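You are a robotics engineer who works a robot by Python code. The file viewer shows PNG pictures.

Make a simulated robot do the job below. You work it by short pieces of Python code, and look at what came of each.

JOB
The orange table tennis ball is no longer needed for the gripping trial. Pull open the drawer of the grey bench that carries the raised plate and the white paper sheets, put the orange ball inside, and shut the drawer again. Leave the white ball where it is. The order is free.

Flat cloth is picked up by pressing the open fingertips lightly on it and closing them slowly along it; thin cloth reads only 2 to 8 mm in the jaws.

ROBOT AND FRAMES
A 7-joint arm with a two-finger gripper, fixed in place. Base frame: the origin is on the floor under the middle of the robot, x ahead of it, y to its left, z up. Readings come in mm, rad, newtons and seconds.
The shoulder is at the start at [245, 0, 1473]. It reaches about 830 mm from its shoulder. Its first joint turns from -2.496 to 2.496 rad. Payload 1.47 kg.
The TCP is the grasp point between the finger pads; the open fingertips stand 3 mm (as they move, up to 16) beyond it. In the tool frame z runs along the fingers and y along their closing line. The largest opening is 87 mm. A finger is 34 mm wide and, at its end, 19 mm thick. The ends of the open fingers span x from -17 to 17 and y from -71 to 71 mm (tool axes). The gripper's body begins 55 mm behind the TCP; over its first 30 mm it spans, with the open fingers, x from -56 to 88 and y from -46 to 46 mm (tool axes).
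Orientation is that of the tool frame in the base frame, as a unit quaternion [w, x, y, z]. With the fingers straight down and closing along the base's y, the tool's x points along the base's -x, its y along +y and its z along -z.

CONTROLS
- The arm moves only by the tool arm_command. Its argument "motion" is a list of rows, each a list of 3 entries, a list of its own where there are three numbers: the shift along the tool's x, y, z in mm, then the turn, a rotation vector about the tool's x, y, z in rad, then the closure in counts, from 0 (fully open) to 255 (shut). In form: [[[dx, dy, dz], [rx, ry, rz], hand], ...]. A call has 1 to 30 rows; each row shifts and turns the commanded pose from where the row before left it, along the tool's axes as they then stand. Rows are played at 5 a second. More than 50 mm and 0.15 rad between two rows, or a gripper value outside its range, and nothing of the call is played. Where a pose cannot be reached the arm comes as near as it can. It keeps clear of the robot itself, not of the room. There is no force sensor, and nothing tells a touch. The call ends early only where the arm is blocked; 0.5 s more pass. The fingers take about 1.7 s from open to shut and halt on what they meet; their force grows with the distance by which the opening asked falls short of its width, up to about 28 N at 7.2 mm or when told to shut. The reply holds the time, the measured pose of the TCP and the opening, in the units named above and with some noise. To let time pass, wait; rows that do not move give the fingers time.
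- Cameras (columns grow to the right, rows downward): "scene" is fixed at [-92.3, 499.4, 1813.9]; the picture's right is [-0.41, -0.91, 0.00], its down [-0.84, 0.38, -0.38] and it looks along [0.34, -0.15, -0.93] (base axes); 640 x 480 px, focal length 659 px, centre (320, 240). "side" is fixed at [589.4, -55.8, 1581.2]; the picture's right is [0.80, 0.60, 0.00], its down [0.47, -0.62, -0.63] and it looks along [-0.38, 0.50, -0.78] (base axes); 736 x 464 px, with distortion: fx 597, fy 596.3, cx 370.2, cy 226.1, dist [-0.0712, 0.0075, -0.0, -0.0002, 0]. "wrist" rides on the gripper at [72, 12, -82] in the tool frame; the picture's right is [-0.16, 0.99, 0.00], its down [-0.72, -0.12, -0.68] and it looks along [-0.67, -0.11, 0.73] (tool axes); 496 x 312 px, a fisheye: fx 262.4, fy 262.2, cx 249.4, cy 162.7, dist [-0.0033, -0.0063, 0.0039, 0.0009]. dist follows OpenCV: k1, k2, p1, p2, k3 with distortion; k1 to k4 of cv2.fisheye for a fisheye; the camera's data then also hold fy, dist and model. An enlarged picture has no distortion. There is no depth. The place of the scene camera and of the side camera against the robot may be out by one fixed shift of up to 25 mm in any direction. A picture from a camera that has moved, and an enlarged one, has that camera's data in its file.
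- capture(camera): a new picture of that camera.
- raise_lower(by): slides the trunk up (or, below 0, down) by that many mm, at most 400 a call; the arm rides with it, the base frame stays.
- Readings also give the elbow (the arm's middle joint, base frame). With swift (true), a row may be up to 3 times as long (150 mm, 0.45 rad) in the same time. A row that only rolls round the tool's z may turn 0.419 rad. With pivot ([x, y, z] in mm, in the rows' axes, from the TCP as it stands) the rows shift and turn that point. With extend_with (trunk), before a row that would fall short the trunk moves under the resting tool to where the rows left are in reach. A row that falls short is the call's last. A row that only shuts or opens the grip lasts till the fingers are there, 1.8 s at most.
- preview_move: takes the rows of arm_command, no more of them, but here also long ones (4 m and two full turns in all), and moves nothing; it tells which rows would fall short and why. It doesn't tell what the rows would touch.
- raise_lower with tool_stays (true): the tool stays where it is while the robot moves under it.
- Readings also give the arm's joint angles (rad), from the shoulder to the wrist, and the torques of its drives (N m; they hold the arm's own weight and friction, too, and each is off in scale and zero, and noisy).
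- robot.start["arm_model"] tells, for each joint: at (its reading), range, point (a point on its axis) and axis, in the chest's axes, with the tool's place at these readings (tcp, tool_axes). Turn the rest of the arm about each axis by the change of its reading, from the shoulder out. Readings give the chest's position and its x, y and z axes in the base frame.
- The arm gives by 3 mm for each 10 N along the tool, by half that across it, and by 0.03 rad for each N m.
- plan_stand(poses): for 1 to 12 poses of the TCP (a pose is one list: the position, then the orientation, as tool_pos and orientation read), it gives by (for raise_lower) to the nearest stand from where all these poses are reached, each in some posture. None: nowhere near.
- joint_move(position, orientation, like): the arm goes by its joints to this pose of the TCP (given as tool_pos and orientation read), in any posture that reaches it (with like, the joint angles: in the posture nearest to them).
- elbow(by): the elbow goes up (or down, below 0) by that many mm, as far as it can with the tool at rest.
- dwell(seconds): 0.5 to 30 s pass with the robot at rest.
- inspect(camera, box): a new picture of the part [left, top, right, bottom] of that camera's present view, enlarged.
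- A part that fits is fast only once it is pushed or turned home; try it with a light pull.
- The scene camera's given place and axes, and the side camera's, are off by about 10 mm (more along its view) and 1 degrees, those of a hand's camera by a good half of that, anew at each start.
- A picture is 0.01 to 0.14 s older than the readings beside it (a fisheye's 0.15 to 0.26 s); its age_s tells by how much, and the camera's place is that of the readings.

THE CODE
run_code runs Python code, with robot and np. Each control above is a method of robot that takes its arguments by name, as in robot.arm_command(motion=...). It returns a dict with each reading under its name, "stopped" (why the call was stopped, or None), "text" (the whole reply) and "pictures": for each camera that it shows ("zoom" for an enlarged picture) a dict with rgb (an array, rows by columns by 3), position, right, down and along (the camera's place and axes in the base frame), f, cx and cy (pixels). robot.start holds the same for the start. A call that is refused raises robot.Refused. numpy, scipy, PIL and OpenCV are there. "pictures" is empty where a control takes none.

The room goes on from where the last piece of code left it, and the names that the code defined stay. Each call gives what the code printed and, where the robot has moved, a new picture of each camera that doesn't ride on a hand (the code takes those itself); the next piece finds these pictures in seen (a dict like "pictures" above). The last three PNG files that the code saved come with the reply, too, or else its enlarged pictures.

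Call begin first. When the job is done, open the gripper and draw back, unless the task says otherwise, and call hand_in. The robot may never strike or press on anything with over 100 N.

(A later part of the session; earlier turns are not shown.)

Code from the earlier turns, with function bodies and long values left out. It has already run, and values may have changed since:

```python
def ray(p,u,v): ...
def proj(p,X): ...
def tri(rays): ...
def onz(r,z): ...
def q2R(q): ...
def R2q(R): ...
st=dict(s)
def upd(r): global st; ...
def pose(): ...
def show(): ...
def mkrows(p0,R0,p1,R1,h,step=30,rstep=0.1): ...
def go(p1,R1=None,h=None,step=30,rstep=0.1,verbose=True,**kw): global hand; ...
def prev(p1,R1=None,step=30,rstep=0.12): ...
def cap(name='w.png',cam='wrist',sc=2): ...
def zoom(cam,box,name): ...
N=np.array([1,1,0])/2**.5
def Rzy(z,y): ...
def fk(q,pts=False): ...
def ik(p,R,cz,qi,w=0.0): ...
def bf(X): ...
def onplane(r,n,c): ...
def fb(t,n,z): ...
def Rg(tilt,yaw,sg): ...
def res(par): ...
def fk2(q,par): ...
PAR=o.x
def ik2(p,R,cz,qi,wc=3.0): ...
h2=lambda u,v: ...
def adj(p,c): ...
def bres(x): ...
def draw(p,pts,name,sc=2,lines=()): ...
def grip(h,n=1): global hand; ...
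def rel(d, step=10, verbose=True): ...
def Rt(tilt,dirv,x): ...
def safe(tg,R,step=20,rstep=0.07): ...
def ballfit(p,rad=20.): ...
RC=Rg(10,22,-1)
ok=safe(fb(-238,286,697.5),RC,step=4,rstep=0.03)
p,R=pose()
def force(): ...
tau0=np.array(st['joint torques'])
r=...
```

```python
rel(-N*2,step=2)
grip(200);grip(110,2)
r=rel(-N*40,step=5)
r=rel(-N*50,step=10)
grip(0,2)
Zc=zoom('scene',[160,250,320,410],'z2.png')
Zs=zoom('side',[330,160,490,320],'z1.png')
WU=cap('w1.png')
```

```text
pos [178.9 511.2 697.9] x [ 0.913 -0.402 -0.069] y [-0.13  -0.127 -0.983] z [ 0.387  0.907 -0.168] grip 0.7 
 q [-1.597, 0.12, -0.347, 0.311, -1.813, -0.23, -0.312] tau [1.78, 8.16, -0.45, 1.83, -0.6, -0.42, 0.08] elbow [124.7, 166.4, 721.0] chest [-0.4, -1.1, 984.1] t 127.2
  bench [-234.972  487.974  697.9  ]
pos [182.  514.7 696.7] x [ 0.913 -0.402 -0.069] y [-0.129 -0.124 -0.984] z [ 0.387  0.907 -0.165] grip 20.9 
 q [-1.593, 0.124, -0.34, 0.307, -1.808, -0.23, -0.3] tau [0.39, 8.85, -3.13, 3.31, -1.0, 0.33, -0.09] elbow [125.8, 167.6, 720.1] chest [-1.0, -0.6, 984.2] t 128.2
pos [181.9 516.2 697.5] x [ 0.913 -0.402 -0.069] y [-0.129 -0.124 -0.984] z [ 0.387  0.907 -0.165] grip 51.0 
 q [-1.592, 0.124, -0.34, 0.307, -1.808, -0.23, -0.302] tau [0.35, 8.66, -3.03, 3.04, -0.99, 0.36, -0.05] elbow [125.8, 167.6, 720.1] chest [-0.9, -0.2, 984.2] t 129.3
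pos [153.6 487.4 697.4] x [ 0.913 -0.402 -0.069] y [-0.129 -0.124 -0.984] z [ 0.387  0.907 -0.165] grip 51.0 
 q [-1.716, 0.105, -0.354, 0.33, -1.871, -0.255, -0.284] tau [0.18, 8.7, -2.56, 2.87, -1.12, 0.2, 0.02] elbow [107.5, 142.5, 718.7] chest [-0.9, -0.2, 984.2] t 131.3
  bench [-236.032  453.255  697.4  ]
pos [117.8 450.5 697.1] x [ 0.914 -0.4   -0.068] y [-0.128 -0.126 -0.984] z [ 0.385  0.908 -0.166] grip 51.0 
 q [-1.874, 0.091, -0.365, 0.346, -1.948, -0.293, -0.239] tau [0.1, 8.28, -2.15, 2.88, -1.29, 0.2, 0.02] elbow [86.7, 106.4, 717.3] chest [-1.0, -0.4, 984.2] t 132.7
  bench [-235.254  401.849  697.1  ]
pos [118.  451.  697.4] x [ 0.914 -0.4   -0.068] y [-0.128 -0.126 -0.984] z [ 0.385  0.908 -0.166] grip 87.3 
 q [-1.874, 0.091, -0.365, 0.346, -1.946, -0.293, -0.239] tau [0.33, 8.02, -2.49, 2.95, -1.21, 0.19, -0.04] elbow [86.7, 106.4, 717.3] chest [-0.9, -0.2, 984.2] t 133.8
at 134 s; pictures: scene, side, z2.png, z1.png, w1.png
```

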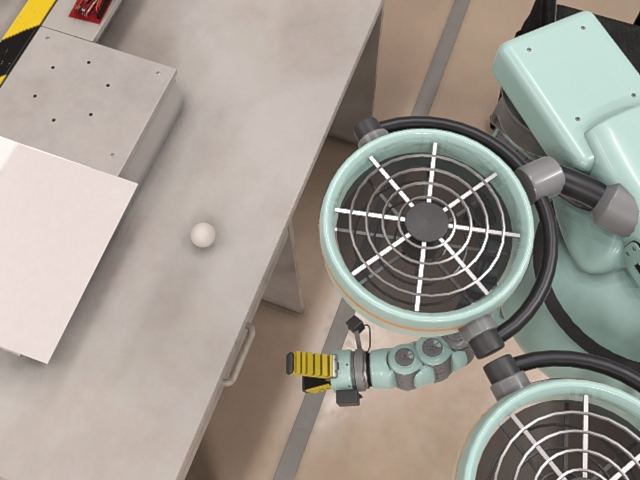

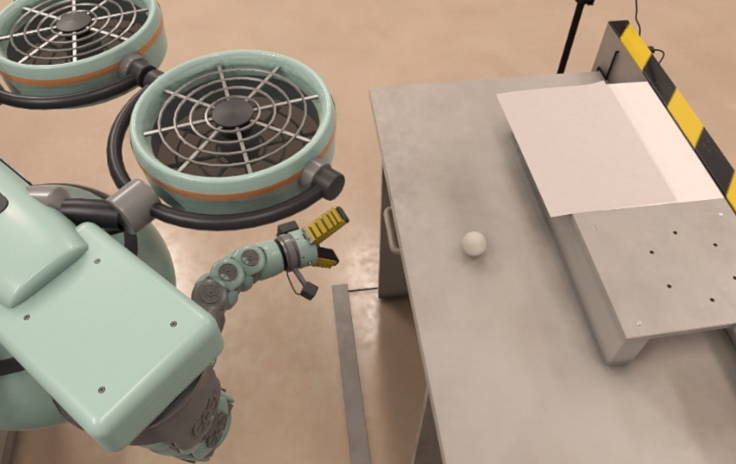

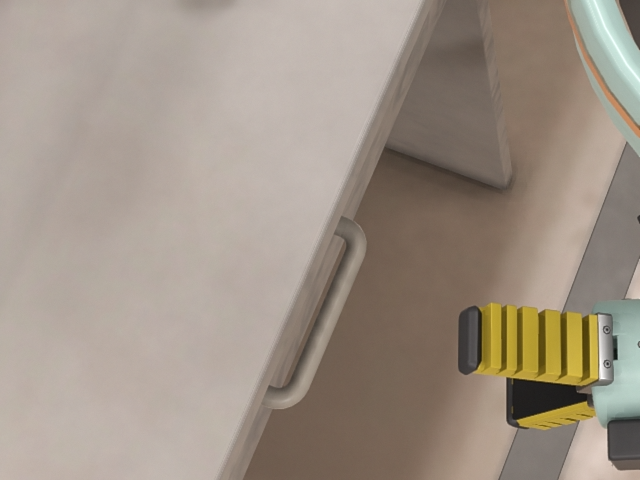

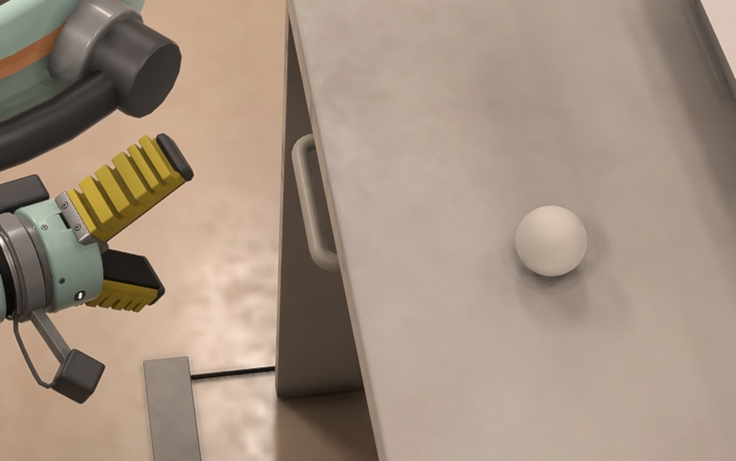

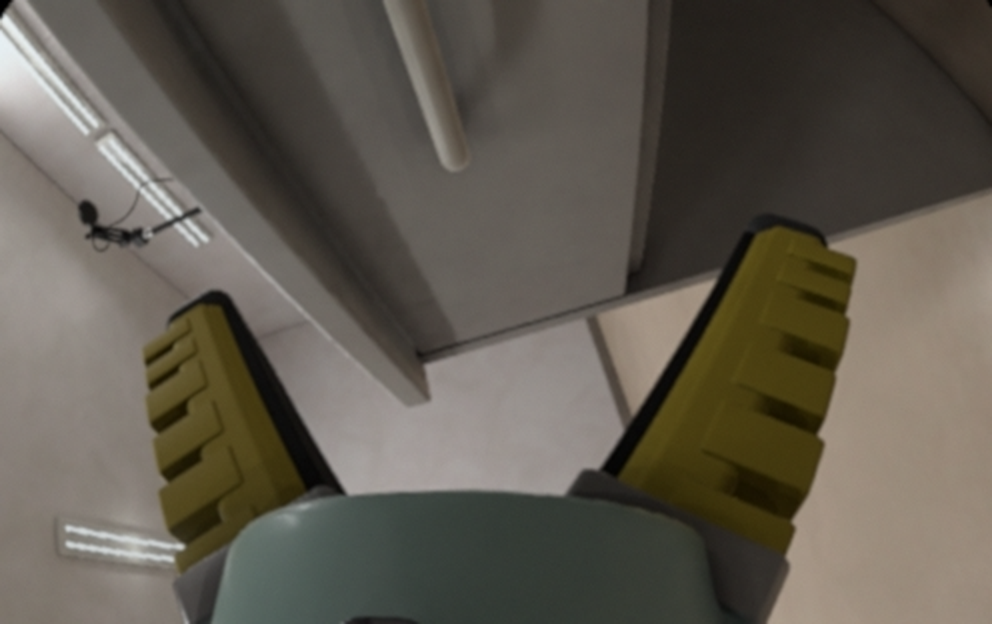

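```python
r=upd(robot.raise_lower(by=300));show()
r=upd(robot.dwell(seconds=2))
Zc=zoom('scene',[160,200,320,410],'z2.png')
Zs=zoom('side',[330,160,490,320],'z1.png')
```

```text
pos [118.  453.  997.1] x [ 0.913 -0.403 -0.067] y [-0.129 -0.127 -0.984] z [ 0.388  0.906 -0.168] grip 87.3 
 q [-1.838, 0.087, -0.391, 0.34, -2.004, -0.286, -0.229] tau [0.59, 8.3, -3.13, 2.71, -1.29, 0.26, -0.11] elbow [86.7, 108.6, 1021.9] chest [0.2, 0.5, 1283.7] t 138.0
at 140 s; pictures: scene, side, z2.png, z1.png
```

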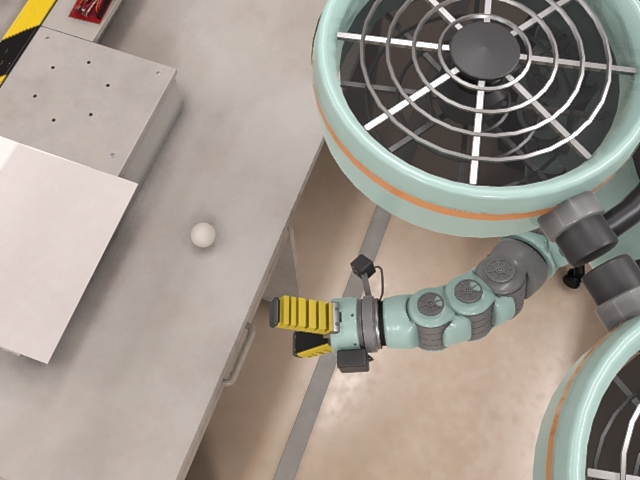

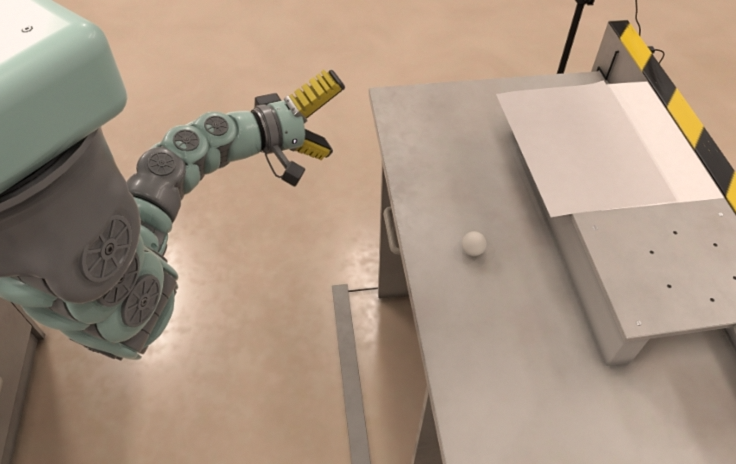

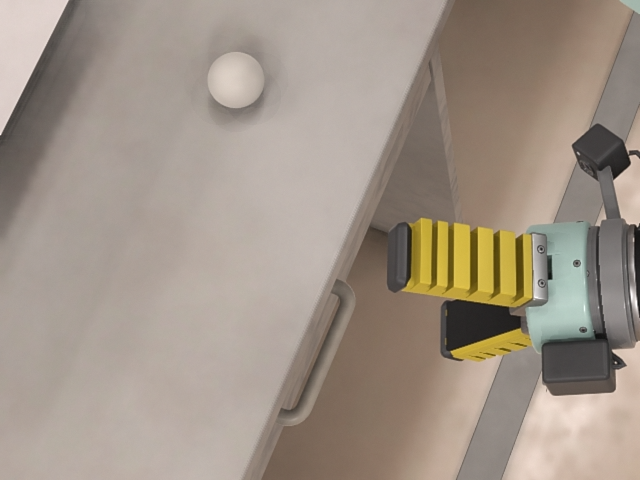

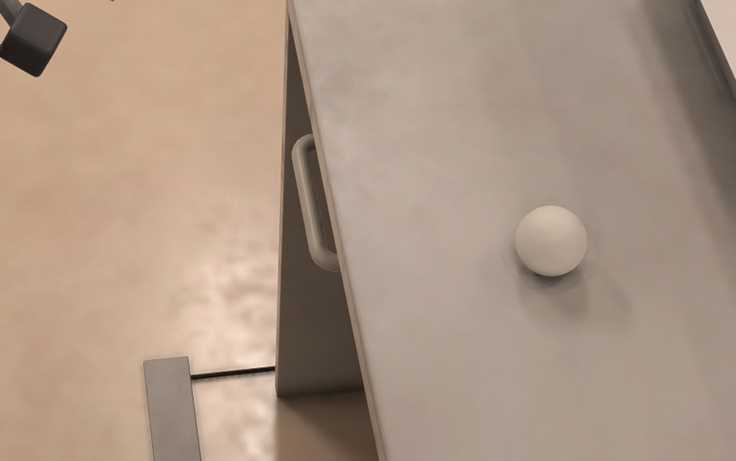

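Request:
hand_in()

```text
Handed in.
```

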